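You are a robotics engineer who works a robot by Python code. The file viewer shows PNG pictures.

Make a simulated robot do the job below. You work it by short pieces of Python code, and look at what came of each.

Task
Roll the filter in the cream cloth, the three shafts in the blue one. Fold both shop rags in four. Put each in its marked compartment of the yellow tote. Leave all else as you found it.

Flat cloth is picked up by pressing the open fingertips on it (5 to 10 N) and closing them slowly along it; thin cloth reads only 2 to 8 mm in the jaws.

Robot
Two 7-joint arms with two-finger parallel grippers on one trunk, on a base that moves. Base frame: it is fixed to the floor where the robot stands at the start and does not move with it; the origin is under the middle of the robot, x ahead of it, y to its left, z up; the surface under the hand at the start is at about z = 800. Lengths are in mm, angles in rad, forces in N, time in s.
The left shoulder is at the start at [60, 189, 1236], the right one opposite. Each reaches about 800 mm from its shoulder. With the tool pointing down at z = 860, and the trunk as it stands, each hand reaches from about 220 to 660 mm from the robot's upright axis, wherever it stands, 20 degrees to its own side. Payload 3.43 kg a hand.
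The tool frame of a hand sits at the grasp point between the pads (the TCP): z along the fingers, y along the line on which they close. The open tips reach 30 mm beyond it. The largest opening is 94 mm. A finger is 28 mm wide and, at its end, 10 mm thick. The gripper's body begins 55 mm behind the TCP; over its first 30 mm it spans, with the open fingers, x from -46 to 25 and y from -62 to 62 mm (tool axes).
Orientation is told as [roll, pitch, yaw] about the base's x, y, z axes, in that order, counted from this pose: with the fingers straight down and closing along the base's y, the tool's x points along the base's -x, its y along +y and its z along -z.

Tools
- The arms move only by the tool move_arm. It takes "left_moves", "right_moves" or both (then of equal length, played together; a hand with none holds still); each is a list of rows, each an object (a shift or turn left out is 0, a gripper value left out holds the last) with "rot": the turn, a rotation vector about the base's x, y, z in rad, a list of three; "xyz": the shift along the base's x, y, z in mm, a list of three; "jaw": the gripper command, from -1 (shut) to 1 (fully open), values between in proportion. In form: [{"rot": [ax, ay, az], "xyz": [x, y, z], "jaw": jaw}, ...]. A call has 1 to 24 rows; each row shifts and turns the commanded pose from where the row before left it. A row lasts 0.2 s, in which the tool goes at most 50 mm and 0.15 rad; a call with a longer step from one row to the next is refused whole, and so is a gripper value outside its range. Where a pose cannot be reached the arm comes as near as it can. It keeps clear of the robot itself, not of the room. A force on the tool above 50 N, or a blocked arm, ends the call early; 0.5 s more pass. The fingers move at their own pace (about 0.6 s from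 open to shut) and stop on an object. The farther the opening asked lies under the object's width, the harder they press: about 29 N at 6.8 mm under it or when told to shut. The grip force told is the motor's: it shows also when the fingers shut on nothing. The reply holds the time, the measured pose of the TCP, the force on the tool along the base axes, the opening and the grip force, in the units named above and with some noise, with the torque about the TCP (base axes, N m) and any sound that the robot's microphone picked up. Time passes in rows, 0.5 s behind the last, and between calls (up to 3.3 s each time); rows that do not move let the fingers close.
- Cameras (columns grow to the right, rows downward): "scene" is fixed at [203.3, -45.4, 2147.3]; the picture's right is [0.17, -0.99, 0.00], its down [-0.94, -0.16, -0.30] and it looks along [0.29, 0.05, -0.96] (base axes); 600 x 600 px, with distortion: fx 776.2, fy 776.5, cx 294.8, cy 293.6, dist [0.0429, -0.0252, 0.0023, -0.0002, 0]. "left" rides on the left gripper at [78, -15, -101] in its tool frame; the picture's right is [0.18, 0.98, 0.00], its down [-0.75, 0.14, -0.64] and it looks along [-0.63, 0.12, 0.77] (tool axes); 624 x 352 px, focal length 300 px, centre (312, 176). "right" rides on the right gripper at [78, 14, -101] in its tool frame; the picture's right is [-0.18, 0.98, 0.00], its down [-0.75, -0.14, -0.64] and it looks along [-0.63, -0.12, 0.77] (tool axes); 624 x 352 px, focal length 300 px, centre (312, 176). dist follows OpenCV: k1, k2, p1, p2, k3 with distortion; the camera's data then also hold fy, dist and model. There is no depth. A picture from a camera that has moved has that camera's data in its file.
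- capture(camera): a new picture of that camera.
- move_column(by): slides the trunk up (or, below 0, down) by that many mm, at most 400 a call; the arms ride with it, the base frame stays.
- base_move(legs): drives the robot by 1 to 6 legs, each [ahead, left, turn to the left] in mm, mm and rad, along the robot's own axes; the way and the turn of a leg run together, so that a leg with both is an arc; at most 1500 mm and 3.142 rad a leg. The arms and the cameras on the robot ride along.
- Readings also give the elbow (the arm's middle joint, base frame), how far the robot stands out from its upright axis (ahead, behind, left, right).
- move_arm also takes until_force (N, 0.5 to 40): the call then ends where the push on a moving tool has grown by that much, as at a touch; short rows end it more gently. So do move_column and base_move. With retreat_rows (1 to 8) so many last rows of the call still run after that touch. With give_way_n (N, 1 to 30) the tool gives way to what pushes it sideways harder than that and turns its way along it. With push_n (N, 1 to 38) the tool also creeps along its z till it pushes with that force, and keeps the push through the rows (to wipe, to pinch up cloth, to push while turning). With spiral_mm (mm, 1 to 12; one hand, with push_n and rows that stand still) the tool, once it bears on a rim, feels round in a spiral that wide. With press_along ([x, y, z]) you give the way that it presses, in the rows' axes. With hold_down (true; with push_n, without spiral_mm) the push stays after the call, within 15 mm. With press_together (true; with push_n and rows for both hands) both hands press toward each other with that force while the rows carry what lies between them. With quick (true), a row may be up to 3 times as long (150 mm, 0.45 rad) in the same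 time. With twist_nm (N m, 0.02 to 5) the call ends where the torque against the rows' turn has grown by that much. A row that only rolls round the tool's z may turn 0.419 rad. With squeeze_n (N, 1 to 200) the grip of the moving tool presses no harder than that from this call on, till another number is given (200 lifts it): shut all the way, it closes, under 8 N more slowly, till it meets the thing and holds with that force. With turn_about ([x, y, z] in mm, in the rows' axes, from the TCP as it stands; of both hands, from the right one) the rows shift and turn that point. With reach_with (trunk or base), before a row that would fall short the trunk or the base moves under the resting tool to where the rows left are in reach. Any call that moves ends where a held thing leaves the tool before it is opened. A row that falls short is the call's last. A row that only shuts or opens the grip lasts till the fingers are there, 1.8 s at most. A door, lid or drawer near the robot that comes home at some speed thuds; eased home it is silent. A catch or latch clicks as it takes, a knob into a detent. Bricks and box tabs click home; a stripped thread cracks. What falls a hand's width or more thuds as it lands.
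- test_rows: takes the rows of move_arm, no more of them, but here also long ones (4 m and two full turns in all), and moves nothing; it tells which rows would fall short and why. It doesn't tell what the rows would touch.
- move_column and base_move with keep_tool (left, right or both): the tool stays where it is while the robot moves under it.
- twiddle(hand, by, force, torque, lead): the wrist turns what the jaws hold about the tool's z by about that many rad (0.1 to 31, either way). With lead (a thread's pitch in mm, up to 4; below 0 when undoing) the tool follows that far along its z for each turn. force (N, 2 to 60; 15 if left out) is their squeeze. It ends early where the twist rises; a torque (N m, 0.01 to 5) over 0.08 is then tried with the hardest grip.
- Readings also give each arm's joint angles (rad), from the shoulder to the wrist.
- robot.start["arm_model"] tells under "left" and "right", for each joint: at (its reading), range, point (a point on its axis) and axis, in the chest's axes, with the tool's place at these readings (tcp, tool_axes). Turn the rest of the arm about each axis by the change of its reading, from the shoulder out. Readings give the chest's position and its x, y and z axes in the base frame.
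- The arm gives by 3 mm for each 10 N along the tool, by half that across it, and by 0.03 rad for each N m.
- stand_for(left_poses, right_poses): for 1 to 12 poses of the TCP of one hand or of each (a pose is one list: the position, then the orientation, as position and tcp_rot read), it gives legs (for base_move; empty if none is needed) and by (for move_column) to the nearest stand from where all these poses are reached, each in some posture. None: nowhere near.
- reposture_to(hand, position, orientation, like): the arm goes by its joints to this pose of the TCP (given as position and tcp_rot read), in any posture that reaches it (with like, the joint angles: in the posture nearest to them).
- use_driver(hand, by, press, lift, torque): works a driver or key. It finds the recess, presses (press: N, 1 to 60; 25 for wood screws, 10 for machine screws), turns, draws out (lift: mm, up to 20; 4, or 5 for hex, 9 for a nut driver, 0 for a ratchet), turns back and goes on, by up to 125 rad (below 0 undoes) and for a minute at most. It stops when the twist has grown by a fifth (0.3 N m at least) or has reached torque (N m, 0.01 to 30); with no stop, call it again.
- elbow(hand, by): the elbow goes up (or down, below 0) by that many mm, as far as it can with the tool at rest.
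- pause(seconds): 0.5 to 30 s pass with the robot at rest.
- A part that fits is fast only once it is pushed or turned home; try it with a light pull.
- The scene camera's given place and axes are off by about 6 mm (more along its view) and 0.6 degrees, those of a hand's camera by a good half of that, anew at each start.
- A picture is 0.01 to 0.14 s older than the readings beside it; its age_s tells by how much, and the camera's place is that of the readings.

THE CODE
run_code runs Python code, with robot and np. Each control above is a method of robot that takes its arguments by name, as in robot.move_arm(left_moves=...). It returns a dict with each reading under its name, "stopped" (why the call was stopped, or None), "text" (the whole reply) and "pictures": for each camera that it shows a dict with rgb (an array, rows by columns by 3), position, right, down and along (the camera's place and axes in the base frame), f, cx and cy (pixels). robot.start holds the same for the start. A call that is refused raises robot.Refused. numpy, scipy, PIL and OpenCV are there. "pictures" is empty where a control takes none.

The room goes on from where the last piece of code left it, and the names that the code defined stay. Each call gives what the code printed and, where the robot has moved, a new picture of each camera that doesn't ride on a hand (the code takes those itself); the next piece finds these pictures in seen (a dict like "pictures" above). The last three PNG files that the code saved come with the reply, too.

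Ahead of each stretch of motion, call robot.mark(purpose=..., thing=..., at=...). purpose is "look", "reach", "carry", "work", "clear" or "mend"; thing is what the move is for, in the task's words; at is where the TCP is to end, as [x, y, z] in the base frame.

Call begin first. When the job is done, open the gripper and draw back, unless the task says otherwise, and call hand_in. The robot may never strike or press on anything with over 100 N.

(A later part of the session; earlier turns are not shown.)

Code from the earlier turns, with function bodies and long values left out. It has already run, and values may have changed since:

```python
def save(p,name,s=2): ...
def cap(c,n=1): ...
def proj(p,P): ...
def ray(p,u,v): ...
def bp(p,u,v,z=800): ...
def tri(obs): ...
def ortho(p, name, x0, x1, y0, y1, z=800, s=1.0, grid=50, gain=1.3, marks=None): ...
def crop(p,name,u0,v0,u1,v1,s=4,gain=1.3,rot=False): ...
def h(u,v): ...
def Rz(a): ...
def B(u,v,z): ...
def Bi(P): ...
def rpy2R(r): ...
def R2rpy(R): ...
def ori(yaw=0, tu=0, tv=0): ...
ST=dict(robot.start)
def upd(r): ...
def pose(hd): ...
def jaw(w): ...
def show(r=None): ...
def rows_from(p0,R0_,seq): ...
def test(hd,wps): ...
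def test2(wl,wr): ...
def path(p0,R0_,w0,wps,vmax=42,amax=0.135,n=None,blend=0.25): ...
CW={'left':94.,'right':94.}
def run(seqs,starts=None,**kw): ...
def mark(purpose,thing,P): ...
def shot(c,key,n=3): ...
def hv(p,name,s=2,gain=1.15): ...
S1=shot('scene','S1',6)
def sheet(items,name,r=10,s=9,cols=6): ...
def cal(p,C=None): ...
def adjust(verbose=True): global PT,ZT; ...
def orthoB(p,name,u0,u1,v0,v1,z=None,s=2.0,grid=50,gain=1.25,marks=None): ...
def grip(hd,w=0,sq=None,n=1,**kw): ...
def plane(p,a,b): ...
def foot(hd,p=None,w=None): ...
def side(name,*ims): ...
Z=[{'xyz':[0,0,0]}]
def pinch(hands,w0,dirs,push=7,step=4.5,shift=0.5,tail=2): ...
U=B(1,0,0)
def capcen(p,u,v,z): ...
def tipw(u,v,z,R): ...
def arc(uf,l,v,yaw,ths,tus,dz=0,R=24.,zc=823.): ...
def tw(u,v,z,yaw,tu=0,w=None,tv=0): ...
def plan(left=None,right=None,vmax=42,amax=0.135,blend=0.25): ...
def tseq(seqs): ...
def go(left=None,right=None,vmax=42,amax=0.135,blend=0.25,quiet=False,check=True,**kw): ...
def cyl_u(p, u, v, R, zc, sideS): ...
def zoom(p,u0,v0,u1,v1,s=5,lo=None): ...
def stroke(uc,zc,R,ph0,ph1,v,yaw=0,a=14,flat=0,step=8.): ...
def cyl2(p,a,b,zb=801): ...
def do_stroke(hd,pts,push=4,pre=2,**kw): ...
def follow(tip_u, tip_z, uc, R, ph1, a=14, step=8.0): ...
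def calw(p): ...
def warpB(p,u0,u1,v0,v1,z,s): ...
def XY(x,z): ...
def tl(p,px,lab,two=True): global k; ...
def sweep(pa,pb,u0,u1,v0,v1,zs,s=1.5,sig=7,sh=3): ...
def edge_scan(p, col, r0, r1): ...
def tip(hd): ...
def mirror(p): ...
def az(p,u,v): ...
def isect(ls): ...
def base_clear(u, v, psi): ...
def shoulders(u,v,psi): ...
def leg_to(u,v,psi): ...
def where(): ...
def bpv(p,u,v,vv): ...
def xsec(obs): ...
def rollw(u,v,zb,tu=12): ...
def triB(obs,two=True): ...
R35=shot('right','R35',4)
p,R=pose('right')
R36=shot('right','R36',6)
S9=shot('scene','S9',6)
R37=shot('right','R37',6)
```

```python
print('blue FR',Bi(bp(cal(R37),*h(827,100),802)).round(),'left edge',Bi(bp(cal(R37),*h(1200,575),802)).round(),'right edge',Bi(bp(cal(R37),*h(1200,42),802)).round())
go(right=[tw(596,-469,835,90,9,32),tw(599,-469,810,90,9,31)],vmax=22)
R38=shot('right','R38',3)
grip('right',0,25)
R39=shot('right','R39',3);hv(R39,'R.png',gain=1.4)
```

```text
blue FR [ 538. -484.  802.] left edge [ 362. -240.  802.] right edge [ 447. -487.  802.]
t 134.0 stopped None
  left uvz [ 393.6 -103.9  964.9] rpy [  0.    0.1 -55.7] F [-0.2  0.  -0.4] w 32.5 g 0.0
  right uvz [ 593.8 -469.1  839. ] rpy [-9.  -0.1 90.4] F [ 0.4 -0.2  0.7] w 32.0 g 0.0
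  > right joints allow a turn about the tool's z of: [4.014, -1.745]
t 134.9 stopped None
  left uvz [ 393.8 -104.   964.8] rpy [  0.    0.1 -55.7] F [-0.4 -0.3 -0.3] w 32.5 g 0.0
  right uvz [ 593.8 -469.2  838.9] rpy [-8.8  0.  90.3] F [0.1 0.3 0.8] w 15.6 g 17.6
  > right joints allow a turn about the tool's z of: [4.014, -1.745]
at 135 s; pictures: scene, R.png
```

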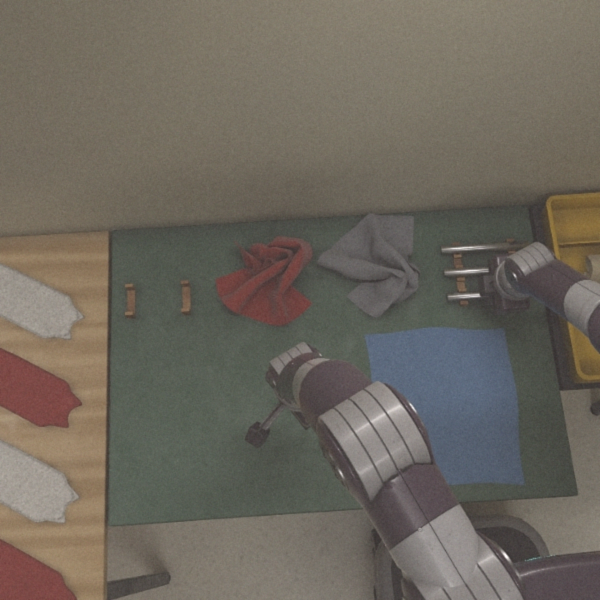

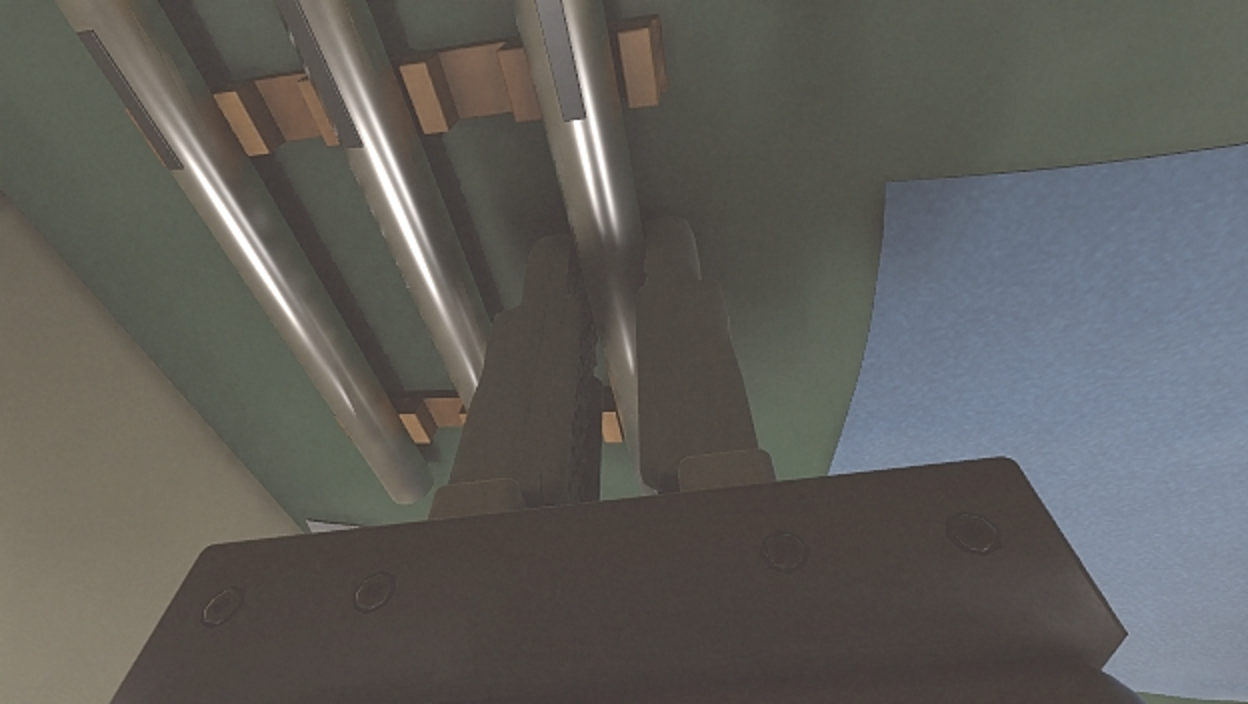

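```python
print(triB([(R37,598,49),(R39,566,122)]),triB([(R37,610,47),(R39,585,119)]),triB([(R37,827,100),(R39,887,182)]))
mark('carry','shafts',tw(396,-362,803,90)[0])
go(right=[tw(597,-469,850,90,9),tw(420,-372,845,90,1),tw(396,-362,815,90,0)],vmax=38)
go(right=[tw(396,-362,796,90,0)],vmax=3,until_force=2.5);print(tip('right'))
R40=shot('right','R40',3);hv(R40,'R.png',gain=1.4)
```

```text
(array([ 596.6, -513.7,  830.5]), [[-0.7, -0.3], [1.0, 0.5]]) (array([ 594. , -513.1,  828.1]), [[-0.4, -0.2], [0.7, 0.2]]) (array([ 538.5, -485.3,  805.3]), [[-0.0, 0.0], [0.0, -0.0]])
t 137.3 stopped None
  left uvz [ 393.8 -104.1  964.8] rpy [  0.    0.1 -55.7] F [-0.1 -0.2 -0.6] w 32.5 g 0.0
  right uvz [ 396.  -361.5  846.2] rpy [ 0.  -0.1 89.7] F [ 0.5 -0.  -2. ] w 15.3 g 24.2
  > right joints allow a turn about the tool's z of: [3.84, -2.094]
t 139.1 stopped stopped in row 6 (right hand): the force on the tool changed by as much as was asked; the commanded pose now lies on the row's line, as far along as the tool got
  left uvz [ 393.8 -103.9  964.8] rpy [  0.    0.1 -55.7] F [-0.5 -0.2 -0.4] w 32.5 g 0.1
  right uvz [ 396.5 -361.4  835.1] rpy [-0.  -0.1 89.9] F [ 0.2 -0.4 -1.6] w 15.3 g 23.4
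  > right joints allow a turn about the tool's z of: [3.84, -2.094]
  > stopped in row 6 (right hand): the force on the tool changed by as much as was asked; the commanded pose now lies on the row's line, as far along as the tool got
[ 396.50548726 -361.37892949  805.10006   ]
at 139 s; pictures: scene, R.png
```

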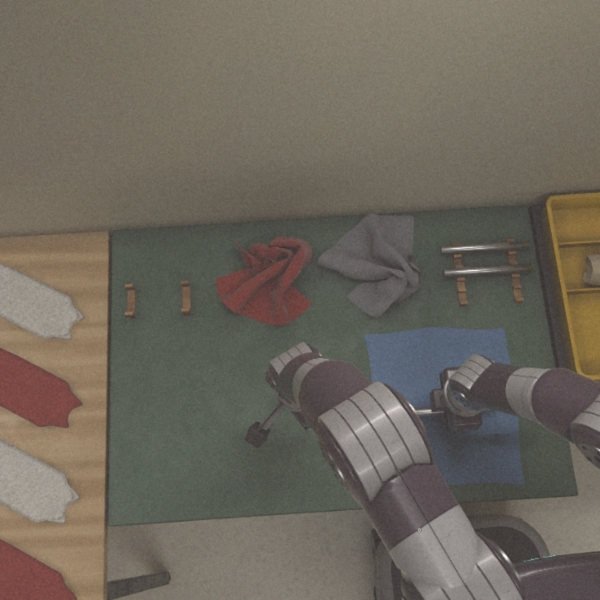

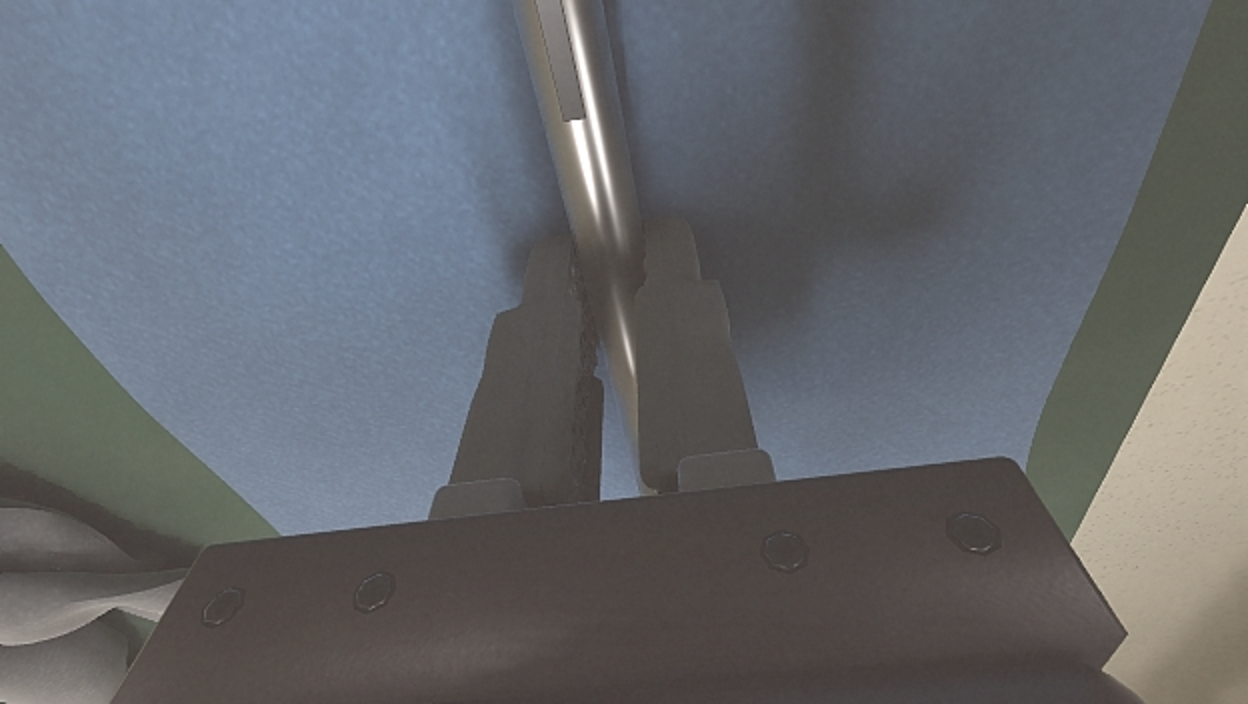

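```python
p,R=pose('right');CW['right']=15.3
mark('clear','shafts',p+[0,0,35])
run({'right':[(p+[0,0,0.3],R,20),(p+[0,0,0.8],R,24),(p+[0,0,3],R,26)]})
mark('reach','shafts',tw(645,-469,815,90,15)[0])
w=[tw(398,-363,842,90,0,28),tw(560,-450,868,90,11,30),tw(638,-469,850,90,15,30),tw(645.5,-469,815.5,90,15,29)]
go(right=w,vmax=38)
R41=shot('right','R41',3);hv(R41,'R0.png',gain=1.4)
```

```text
t 143.2 stopped None
  left uvz [ 393.6 -103.9  964.8] rpy [  0.    0.1 -55.7] F [-0.2 -0.1 -0.3] w 32.5 g 0.0
  right uvz [ 637.7 -469.   843.8] rpy [-15.2   0.1  90.3] F [-0.1  0.   0.8] w 29.4 g 0.0
  > right joints allow a turn about the tool's z of: [4.014, -1.745]
at 143 s; pictures: scene, R0.png
```

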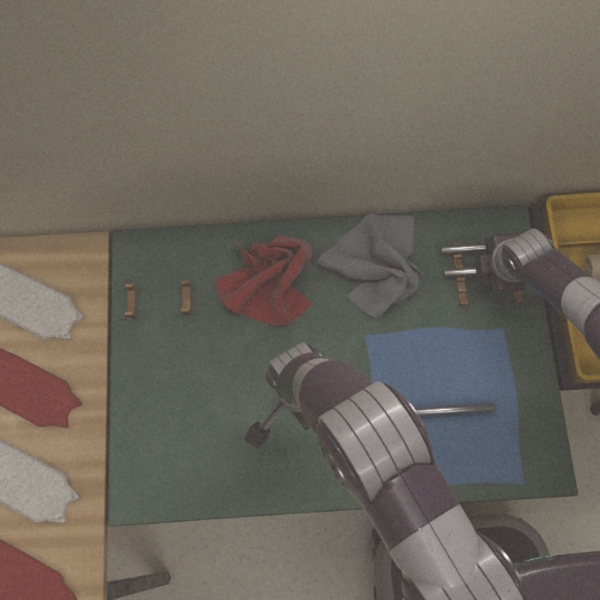

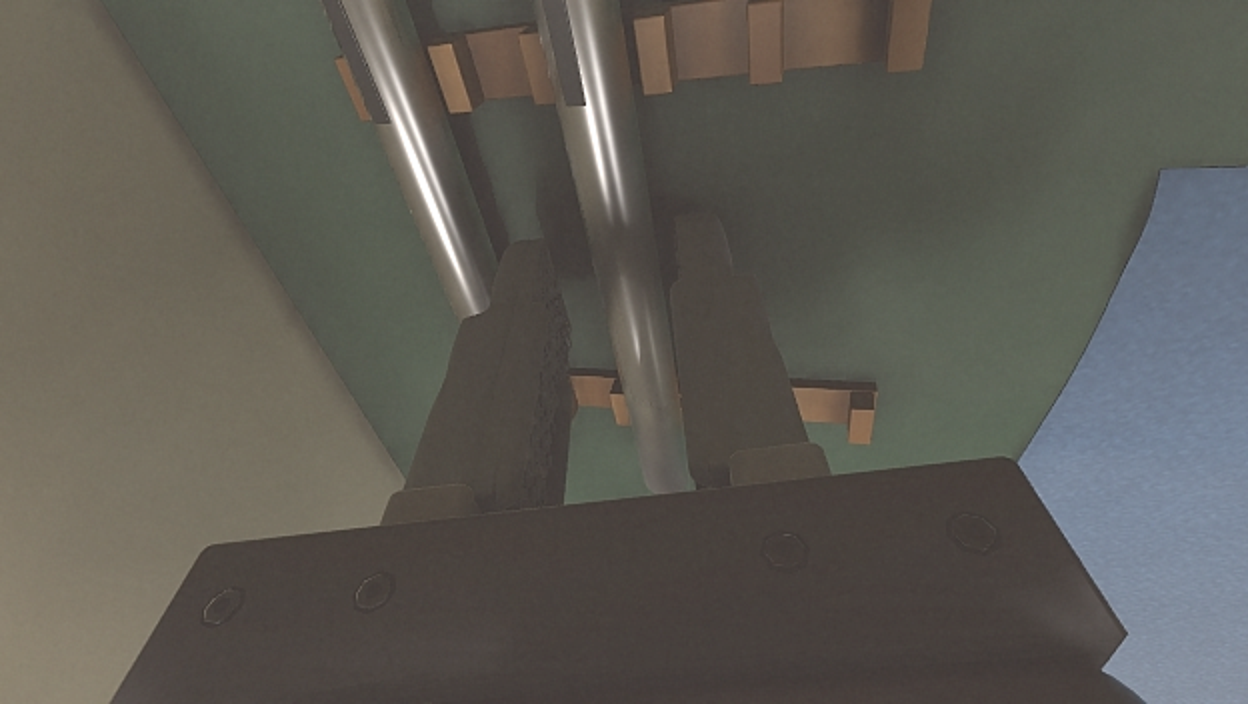

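```python
S10=shot('scene','S10',6)
def shaft_u(S,v0,v1,u0,u1,z=808):
    A=warpB(S,u0,u1,v0,v1,z,4);prof=A.mean(1);return [round(u1-i/4,1) for i in range(2,len(prof)-2) if prof[i]==prof[max(0,i-16):i+17].max() and prof[i]>np.median(prof)+12]
print(shaft_u(S10,-370,-320,340,440),shaft_u(S10,-430,-380,340,440),Bi(bp(cal(S10),495,408,808)).round())
p,R=pose('right')
r=run({'right':[(p+B(-1.5,0,0),R,0)]},squeeze_n=25);CW['right']=0
r=upd(robot.move_arm(right_moves=Z*2));show(r)
```

```text
[392.8] [434.2, 427.2] [ 389. -439.  808.]
t 145.1 stopped None
  left uvz [ 393.7 -103.9  964.8] rpy [  0.    0.1 -55.7] F [-0.1 -0.2 -0.5] w 32.5 g 0.1
  right uvz [ 635.6 -468.5  843.8] rpy [-14.8   0.2  90.1] F [-0.   0.3  0.5] w 15.6 g 24.2
  > right joints allow a turn about the tool's z of: [4.014, -1.745]
at 145 s; pictures: scene
```

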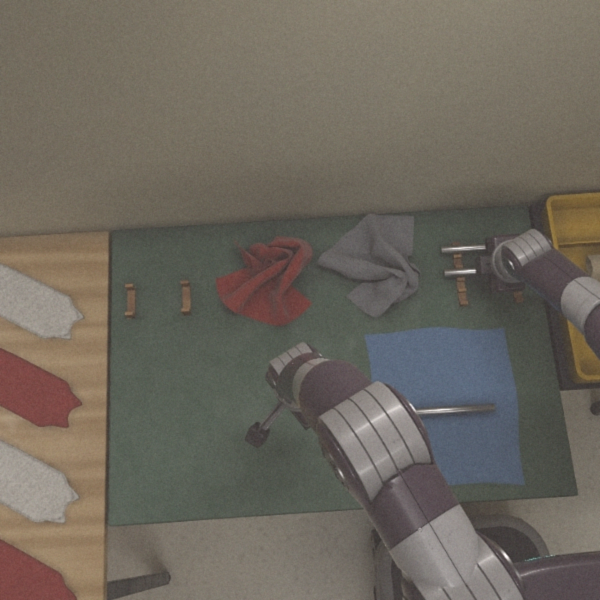

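```python
mark('carry','shafts',tw(366,-362,806,90)[0])
go(right=[tw(638,-469,855,90,15),tw(390,-372,850,90,1),tw(366,-362,824,90,0)],vmax=38)
R42=shot('right','R42',3);hv(R42,'R.png',gain=1.4)
orthoB(R42,'o.png',260,460,-450,-250,z=812,s=4,grid=20,marks=foot('right'))
```

```text
t 148.3 stopped None
  left uvz [ 393.6 -103.9  964.8] rpy [  0.    0.1 -55.7] F [-0.2 -0.5 -0.4] w 32.5 g 0.0
  right uvz [ 366.4 -362.3  854.2] rpy [-0.3 -0.2 90.1] F [ 1.2  0.2 -2.3] w 15.3 g 23.8
  > right joints allow a turn about the tool's z of: [3.665, -2.094]
at 148 s; pictures: scene, R.png, o.png
```

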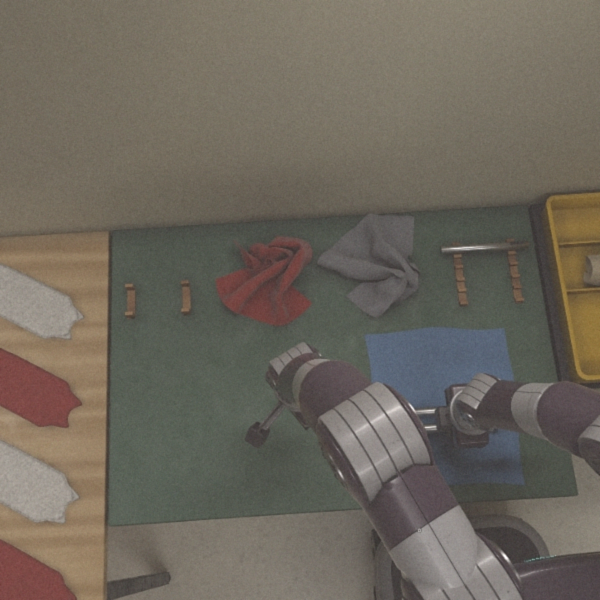

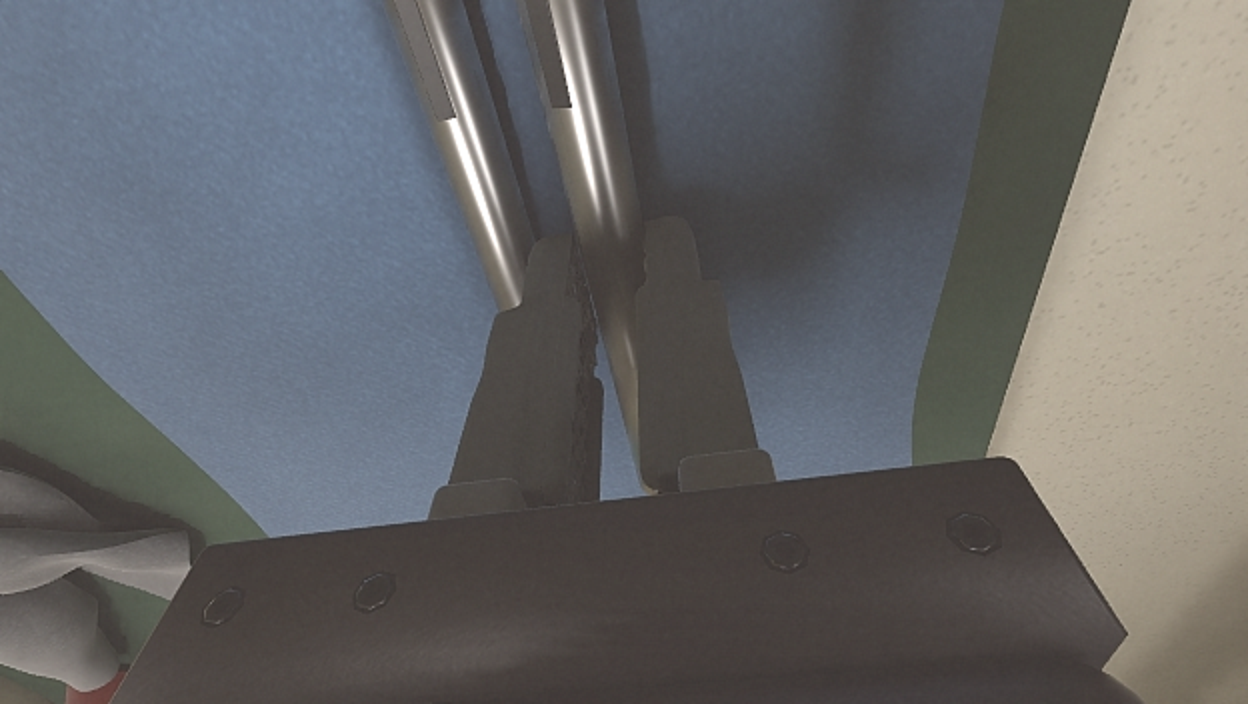

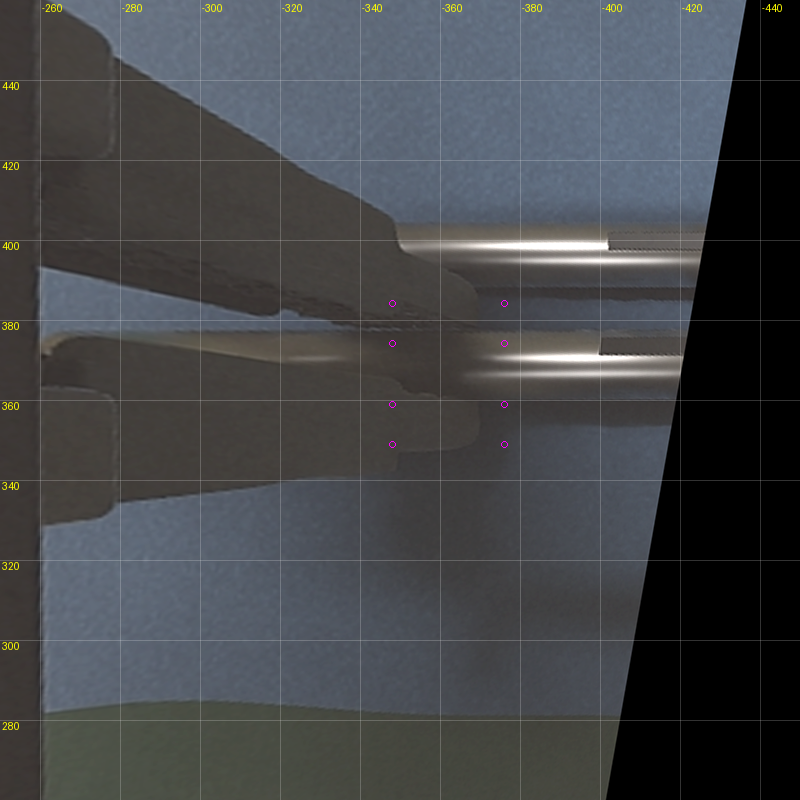

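```python
go(right=[tw(366,-362,811,90,0)],vmax=10,quiet=True)
go(right=[tw(366,-362,799,90,0)],vmax=2.5,until_force=2.5,quiet=True);print(tip('right'))
p,R=pose('right');CW['right']=15.3
mark('clear','shafts',p+[0,0,35])
run({'right':[(p+[0,0,-0.3],R,19),(p+[0,0,0],R,21),(p+[0,0,3],R,21)]})
mark('reach','shafts',tw(689,-469,816,90,23)[0])
w=[tw(366,-362,842,90,0,22),tw(580,-450,872,90,16,28),tw(676,-469,850,90,23,29),tw(689.5,-469,816,90,23,28)]
go(right=w,vmax=38)
R43=shot('right','R43',3);hv(R43,'R0.png',gain=1.4)
```

```text
t 150.3 stopped stopped in row 3 (right hand): the force on the tool changed by as much as was asked; the commanded pose now lies on the row's line, as far along as the tool got
  left uvz [ 393.7 -103.8  964.8] rpy [  0.    0.1 -55.7] F [-0.1 -0.3 -0.6] w 32.5 g 0.0
  right uvz [ 366.2 -361.8  839.6] rpy [-0.1  0.  89.7] F [ 0.6  0.1 -1.7] w 15.3 g 23.7
  > right joints allow a turn about the tool's z of: [3.665, -2.094]
  > stopped in row 3 (right hand): the force on the tool changed by as much as was asked; the commanded pose now lies on the row's line, as far along as the tool got
[ 366.25046414 -361.7979004   809.60006   ]
Traceback (most recent call last):
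  File "code68", line 9, in <module>
    go(right=w,vmax=38)
    ~~^^^^^^^^^^^^^^^^^
  File "code18", line 18, in go
    if 'every row is in reach' not in t: raise RuntimeError('NOT MOVED: '+t)
                                         ^^^^^^^^^^^^^^^^^^^^^^^^^^^^^^^^^^^
RuntimeError: NOT MOVED: right hand would fall short: row 12 (row 12: the arm is stretched; short by 7.0 mm and 0.0 rad; the last pose is in reach with the trunk moved by -50.0 mm; with reach_with the robot looks for a place from which the rows are in reach)
at 151 s; pictures: scene
```

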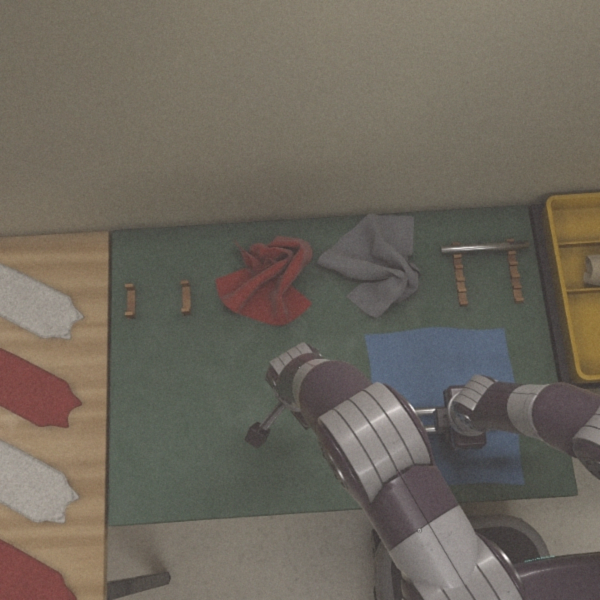

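```python
w=[tw(366,-362,845,90,0,22),tw(560,-445,905,90,15,28),tw(668,-469,930,90,22,29)]
go(right=w,vmax=40,quiet=True)
r=upd(robot.move_column(by=-70));show(r);where()
R43=shot('right','R43',3)
go(right=[tw(689.5,-469,816,90,21,28)],vmax=20)
R44=shot('right','R44',3);hv(R44,'R0.png',gain=1.4)
```

```text
t 155.3 stopped None
  left uvz [ 394.  -104.4  895.2] rpy [  0.    0.1 -55.7] F [ 0.2 -0.1 -0.4] w 32.5 g 0.1
  right uvz [ 656.8 -469.2  888.3] rpy [-22.   -0.2  90. ] F [ 0.3 -0.3  1. ] w 27.3 g 0.0
base uv [   4.7 -468.4] psi 1.2 chest z 1168.7
t 156.4 stopped None
  left uvz [ 394.  -104.3  894.9] rpy [  0.    0.1 -55.7] F [-0.1 -0.2 -0.3] w 32.5 g 0.2
  right uvz [ 679.1 -469.1  843.2] rpy [-21.   -0.1  90. ] F [ 0.3 -0.2  0.9] w 27.3 g 0.1
  > right joints allow a turn about the tool's z of: [4.189, -1.745]
at 156 s; pictures: scene, R0.png
```

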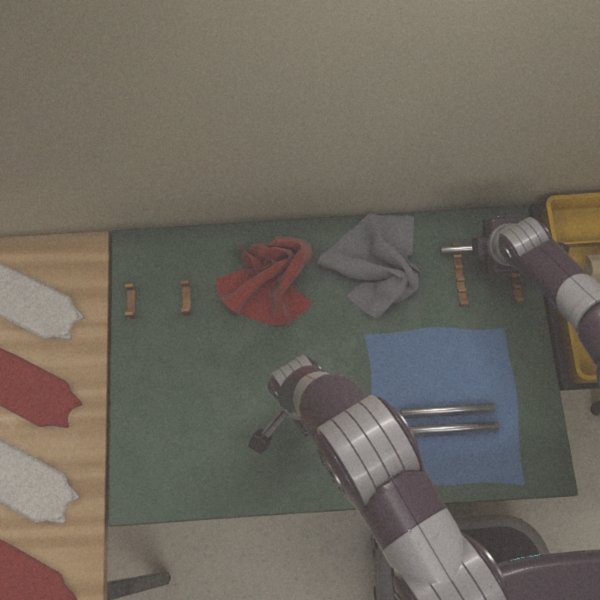

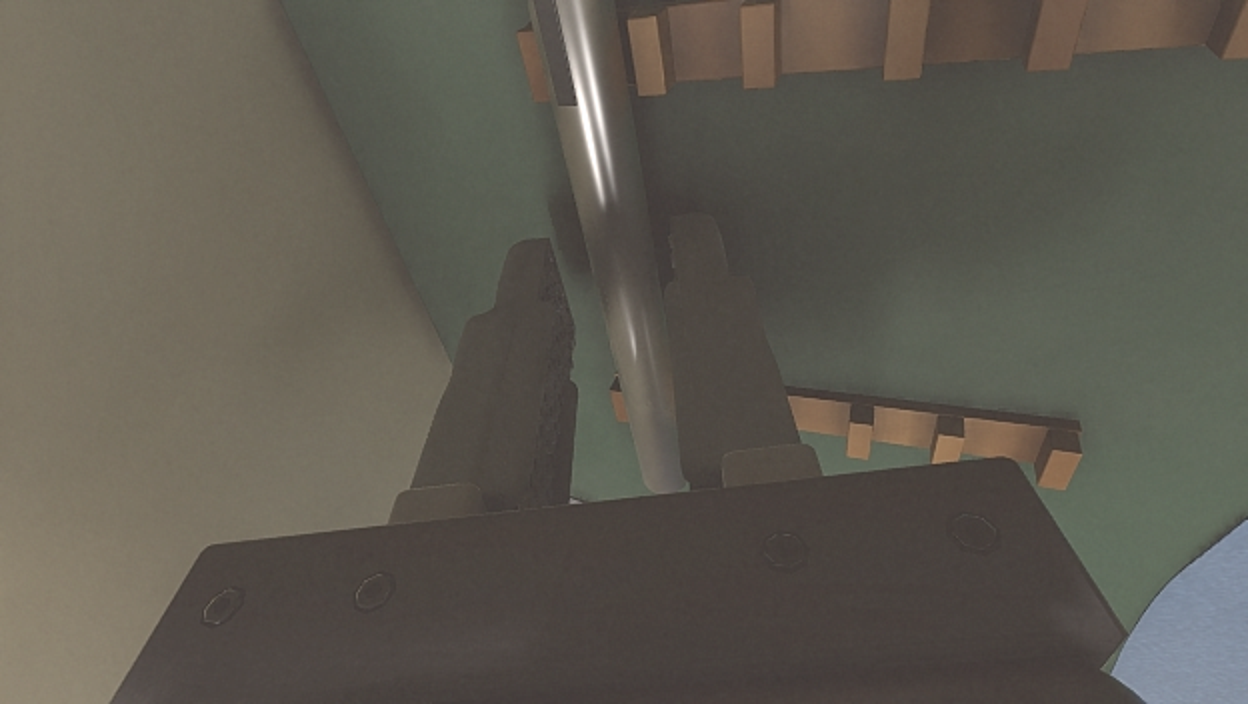

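```python
p,R=pose('right')
r=run({'right':[(p+B(-1.2,0,0),R,0),(p+B(-1.2,0,0),R,0),(p+B(-1.2,0,0),R,0)]},squeeze_n=25);CW['right']=0;show(r)
mark('carry','shafts',tw(351,-362,810,90)[0])
go(right=[tw(680,-469,856,90,21),tw(370,-372,850,90,1),tw(334,-362,826,90,0)],vmax=38)
R45=shot('right','R45',3);hv(R45,'R.png',gain=1.4)
orthoB(R45,'o.png',260,460,-450,-250,z=812,s=4,grid=20,marks=foot('right'))
```

```text
t 157.2 stopped None
  left uvz [ 394.3 -104.4  894.7] rpy [  0.    0.1 -55.7] F [-0.2  0.  -0.4] w 32.5 g 0.0
  right uvz [ 677.6 -469.2  842.6] rpy [-20.6   0.1  90. ] F [-1.6 -0.2  0.7] w 15.6 g 24.2
  > right joints allow a turn about the tool's z of: [4.014, -1.745]
t 160.0 stopped None
  left uvz [ 394.2 -104.2  894.9] rpy [  0.    0.1 -55.7] F [-0.2 -0.1 -0.2] w 32.5 g 0.0
  right uvz [ 333.9 -361.9  857.2] rpy [-0.3  0.  90.1] F [ 0.5 -0.  -2.1] w 15.3 g 23.6
  > right joints allow a turn about the tool's z of: [3.665, -2.269]
at 160 s; pictures: scene, R.png, o.png
```

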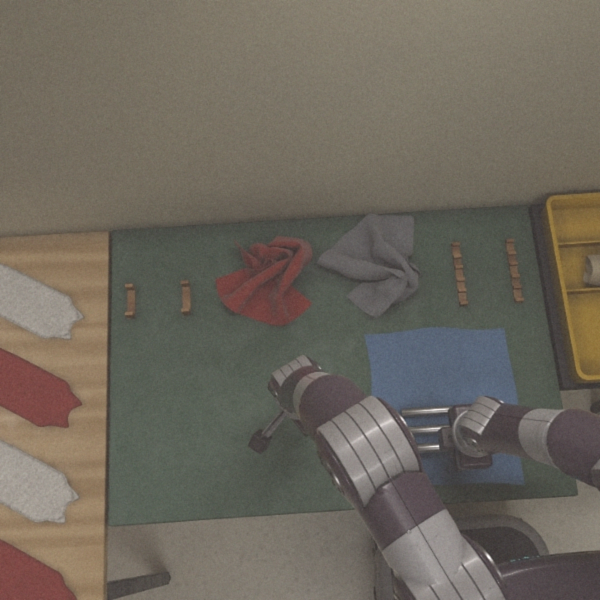

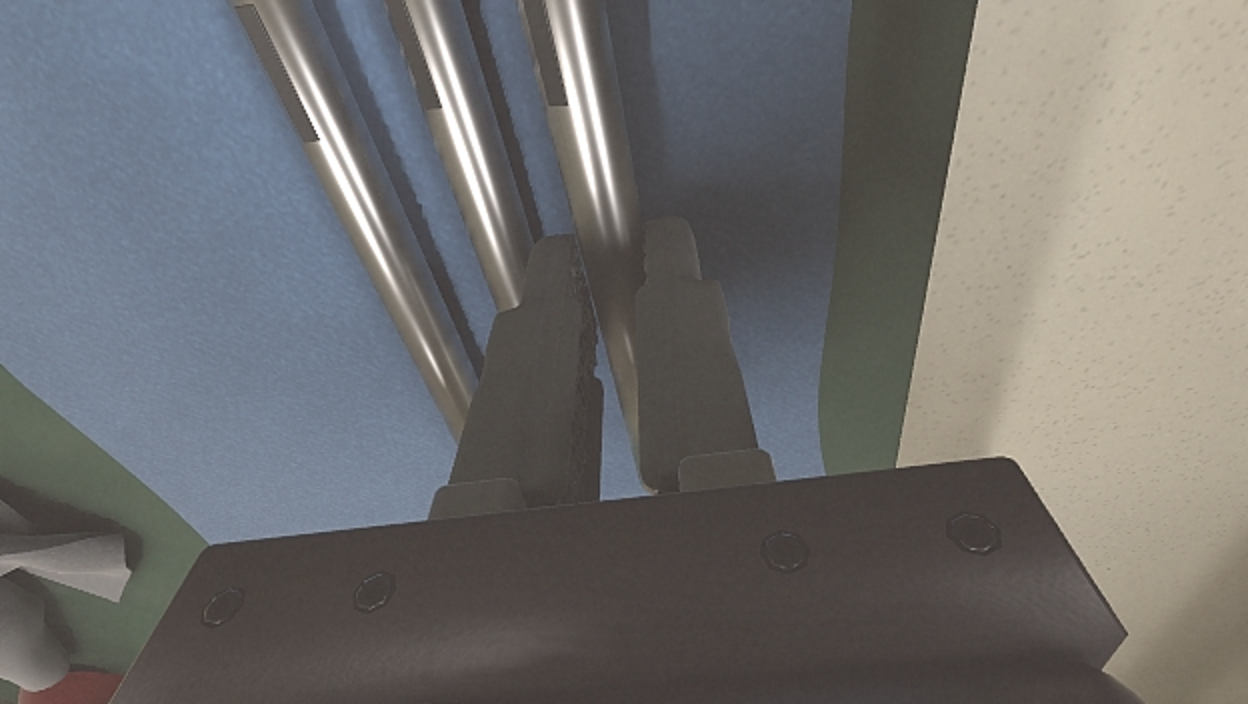

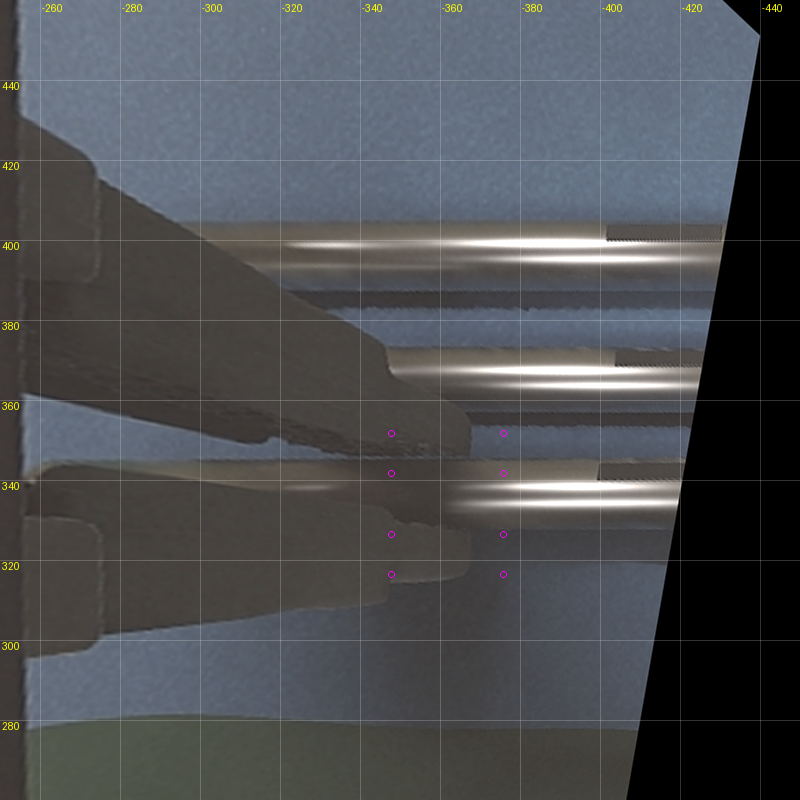

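```python
go(right=[tw(335,-362,812,90,0)],vmax=10,quiet=True)
go(right=[tw(338,-362,810.8,90,0),tw(351,-362,810.8,90,0)],vmax=4)
go(right=[tw(351,-362,802,90,0)],vmax=2,until_force=2.0);print(tip('right'))
p,R=pose('right');CW['right']=15.3
mark('clear','shafts',p+[0,0,35])
run({'right':[(p+[0,0,-0.3],R,19),(p+[0,0,0],R,20),(p+[0,0,4],R,20)]})
# both hands on to the near edge
wr=[tw(351,-362,835,90,0,21),tw(305,-428,835,90,0,30),tw(301,-437,822,90,0,30)]
wl=[tw(330,-220,860,-80,0,30),tw(296,-279,822,-90,0,30)]
print(tseq(plan(left=wl,right=wr,vmax=30)))
```

```text
t 162.3 stopped None
  left uvz [ 394.1 -104.2  894.9] rpy [  0.    0.1 -55.7] F [ 0.1 -0.  -0.3] w 32.5 g 0.0
  right uvz [ 351.9 -362.5  841.4] rpy [ 0.3  0.  90. ] F [ 0.8  0.1 -2.2] w 15.3 g 24.2
  > right joints allow a turn about the tool's z of: [3.665, -2.094]
t 163.5 stopped stopped in row 3 (right hand): the force on the tool changed by as much as was asked; the commanded pose now lies on the row's line, as far along as the tool got
  left uvz [ 394.1 -104.2  894.9] rpy [  0.    0.1 -55.7] F [ 0.1 -0.  -0.3] w 32.5 g 0.1
  right uvz [ 351.5 -361.4  840.2] rpy [ 0.3  0.1 90.1] F [ 0.3  0.  -1.9] w 15.3 g 23.5
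  > right joints allow a turn about the tool's z of: [3.665, -2.094]
  > stopped in row 3 (right hand): the force on the tool changed by as much as was asked; the commanded pose now lies on the row's line, as far along as the tool got
[ 351.30776858 -361.42639576  810.2006    ]
every row is in reach
at 165 s; pictures: scene
```

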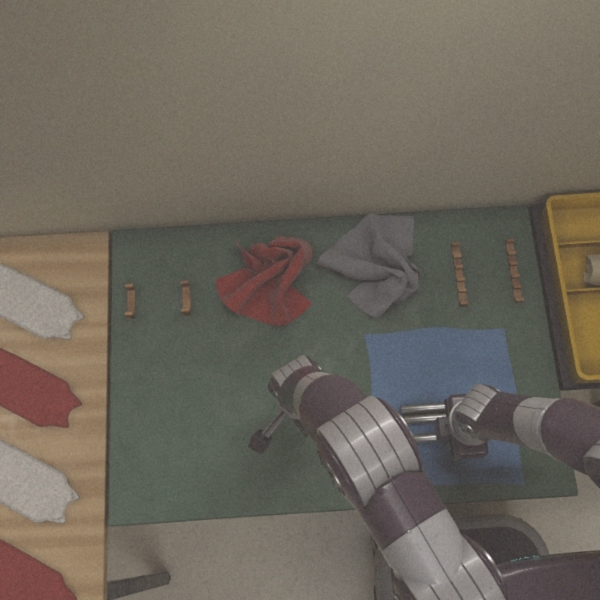

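```python
mark('reach','blue cloth',B(298,-358,833))
go(left=wl,right=wr,vmax=30)
print(ST['left_joint angles'],ST['right_joint angles'])
R46=shot('right','R46',3);L46=shot('left','L46',3)
a=orthoB(L46,None,230,450,-380,-200,z=802,s=3.5,grid=20,marks=foot('left'))
b=orthoB(R46,None,230,450,-520,-340,z=804,s=3.5,grid=20,marks=foot('right'))
side('o.png',a,b);hv(L46,'L.png');hv(R46,'R.png',gain=1.4)
```

```text
t 167.4 stopped None
  left uvz [ 295.6 -278.8  852.6] rpy [  0.    0.  -89.9] F [ 0.1  0.1 -0.2] w 29.4 g 0.1
  right uvz [ 301.5 -437.   852.8] rpy [-0.3 -0.2 89.7] F [ 0.5 -0.2  0.2] w 29.4 g 0.1
  > left joints allow a turn about the tool's z of: [4.189, -6.283]
  > right joints allow a turn about the tool's z of: [3.84, -2.094]
[-0.021, 0.393, 0.846, 1.979, 0.019, -0.079, -1.583] [-0.733, 0.475, 0.812, 1.665, -0.009, 0.182, -0.806]
at 167 s; pictures: scene, o.png, L.png, R.png
```

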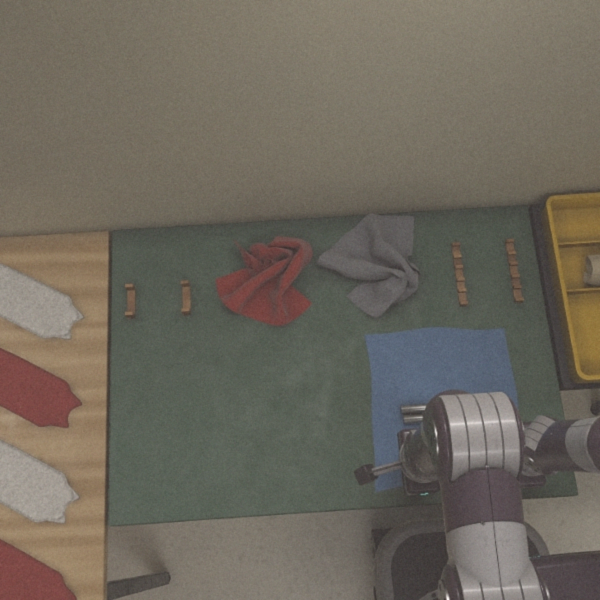

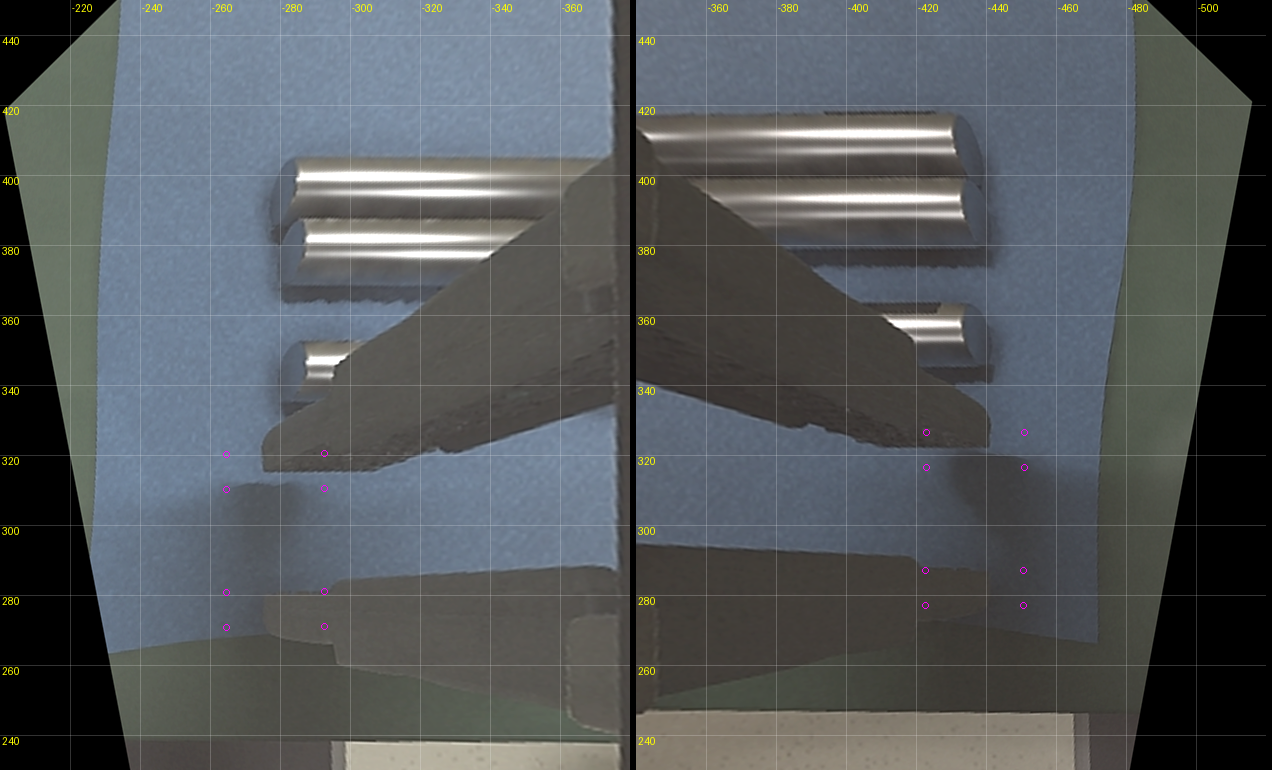

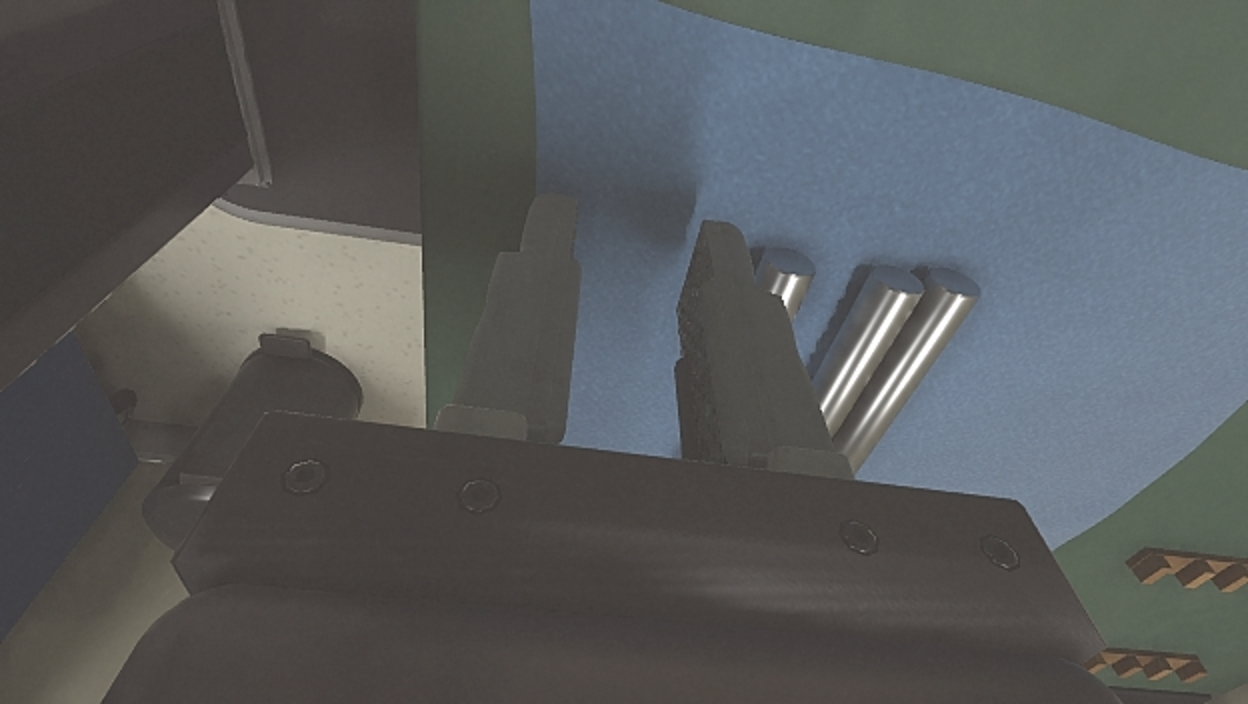

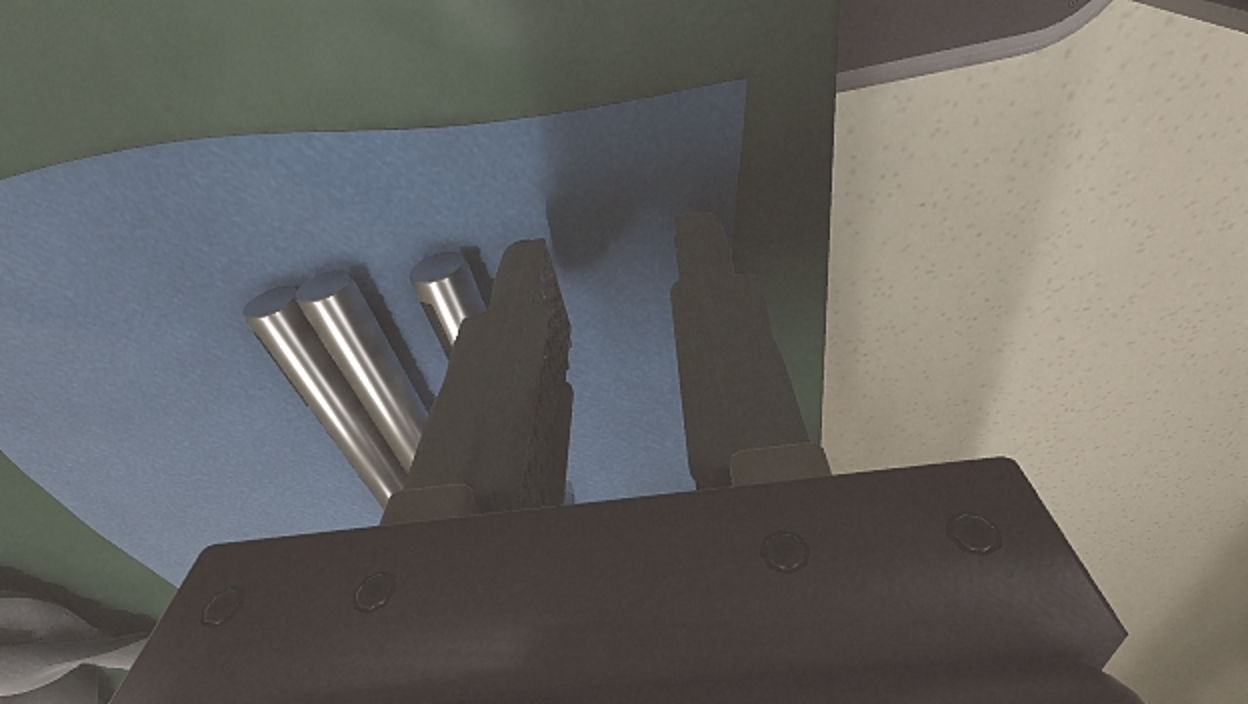

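```python
mark('work','blue cloth',B(308,-358,832))
go(left=[tw(293,-279,804,-90)],right=[tw(298,-436,806,90)],vmax=10,quiet=True)
r=upd(robot.move_arm(left_moves=Z*5,right_moves=Z*5,push_n=9,squeeze_n=200));show(r);print(Bi(ST['left_moment']),Bi(ST['right_moment']))
```

```text
t 169.5 stopped None
  left uvz [ 293.1 -279.4  829.2] rpy [ -0.2   0.  -89.9] F [ 1.2 -1.5 11. ] w 29.1 g 0.0
  right uvz [ 297.9 -436.4  831.9] rpy [-0.1 -0.2 90.1] F [-0.5  0.8  8.7] w 29.4 g 0.1
  > left joints allow a turn about the tool's z of: [4.189, -6.283]
  > right joints allow a turn about the tool's z of: [3.84, -2.094]
[-0.04333822  0.20572263  0.04      ] [ 0.07337058  0.17781102 -0.01      ]
at 169 s; pictures: scene
```

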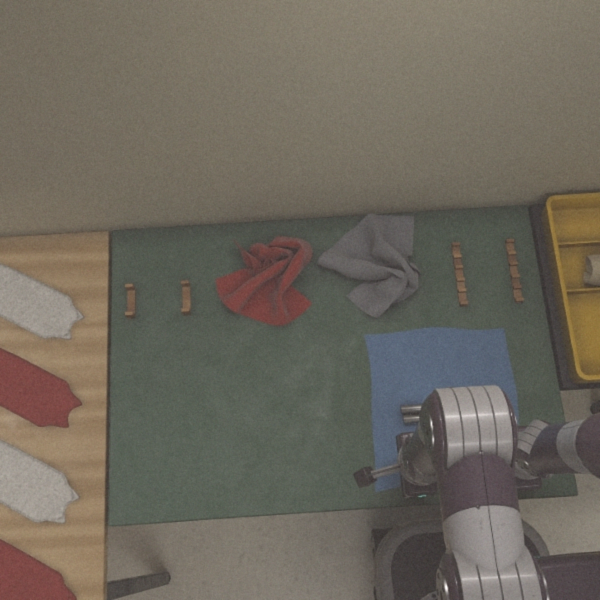

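```python
def cop(hd):
    p,R=pose(hd);F=np.array(ST[hd+'_force']);M=np.array(ST[hd+'_moment'])*1000
    Ft=R.T@F;Mt=R.T@M   # tool axes; r=(x,y,30)
    y=(Mt[0]+30*Ft[1])/Ft[2];x=(30*Ft[0]-Mt[1])/Ft[2];return round(x,1),round(y,1),round(-Ft[2],1)
def level(hands,push=9,gain=0.0007,n=3):
    mv={}
    for hd in hands:
        x,y,f=cop(hd);p,R=pose(hd)
        # load on the +y finger: lift it (turn about tool x by -)
        rv=-R[:,0]*np.clip(y,-20,20)*gain
        mv[hd+'_moves']=[{'rot':[float(a) for a in rv],'xyz':[float(a) for a in -np.cross(rv,R[:,2]*30)]}]+Z*(n-1)
    upd(robot.move_arm(**mv,push_n=push));print({hd:cop(hd) for hd in hands})
print(cop('left'),cop('right'))
p,R=pose('left');rv=-R[:,0]*cop('left')[1]*0.0007;print('left near finger dz',np.cross(rv,B(-17,0,0))[2])
level(['left','right']);show()
```

```text
(np.float64(0.2), np.float64(-21.8), np.float64(11.0)) (np.float64(-5.4), np.float64(18.7), np.float64(8.7))
left near finger dz 0.25941945513724435
{'left': (np.float64(-2.3), np.float64(-2.0), np.float64(9.0)), 'right': (np.float64(-0.6), np.float64(-6.4), np.float64(8.3))}
t 170.3 stopped None
  left uvz [ 293.3 -279.8  829.1] rpy [ -0.7   0.  -90.3] F [0.5 1.4 9. ] w 29.1 g 0.1
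  right uvz [ 298.2 -436.3  832.1] rpy [ 0.5 -0.1 90.1] F [0.4 0.  8.3] w 29.4 g 0.0
  > left joints allow a turn about the tool's z of: [4.189, -6.283]
  > right joints allow a turn about the tool's z of: [6.283, -2.094]
at 170 s; pictures: scene
```

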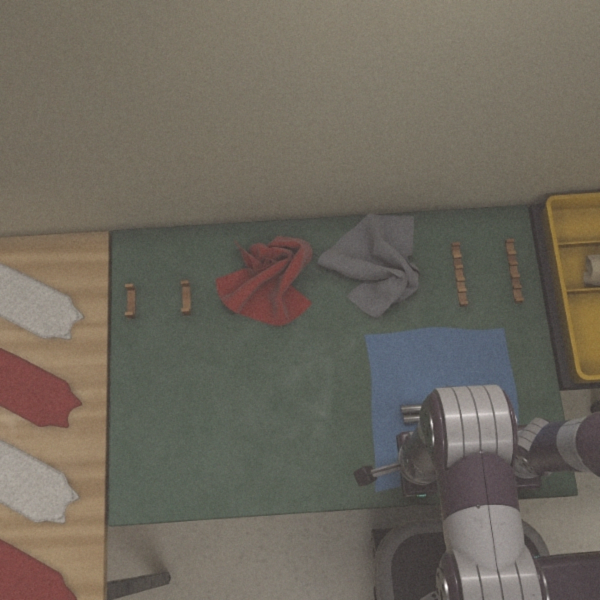

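```python
pinch(['left','right'],29.3,{'left':U,'right':U},push=8)
L47=shot('left','L47');hv(L47,'L.png');R47=shot('right','R47');hv(R47,'R.png',gain=1.4)
```

```text
t 172.3 stopped None
  left uvz [ 304.9 -280.3  829.1] rpy [ -1.1   0.  -89.9] F [-2.3  0.3 10.1] w 2.1 g 5.1
  right uvz [ 310.4 -436.6  831.8] rpy [ 0.9 -0.2 90.1] F [-0.8 -0.   6.8] w 0.0 g 1.8
  > left joints allow a turn about the tool's z of: [4.189, -6.283]
  > right joints allow a turn about the tool's z of: [4.189, -2.094]
at 172 s; pictures: scene, L.png, R.png
```

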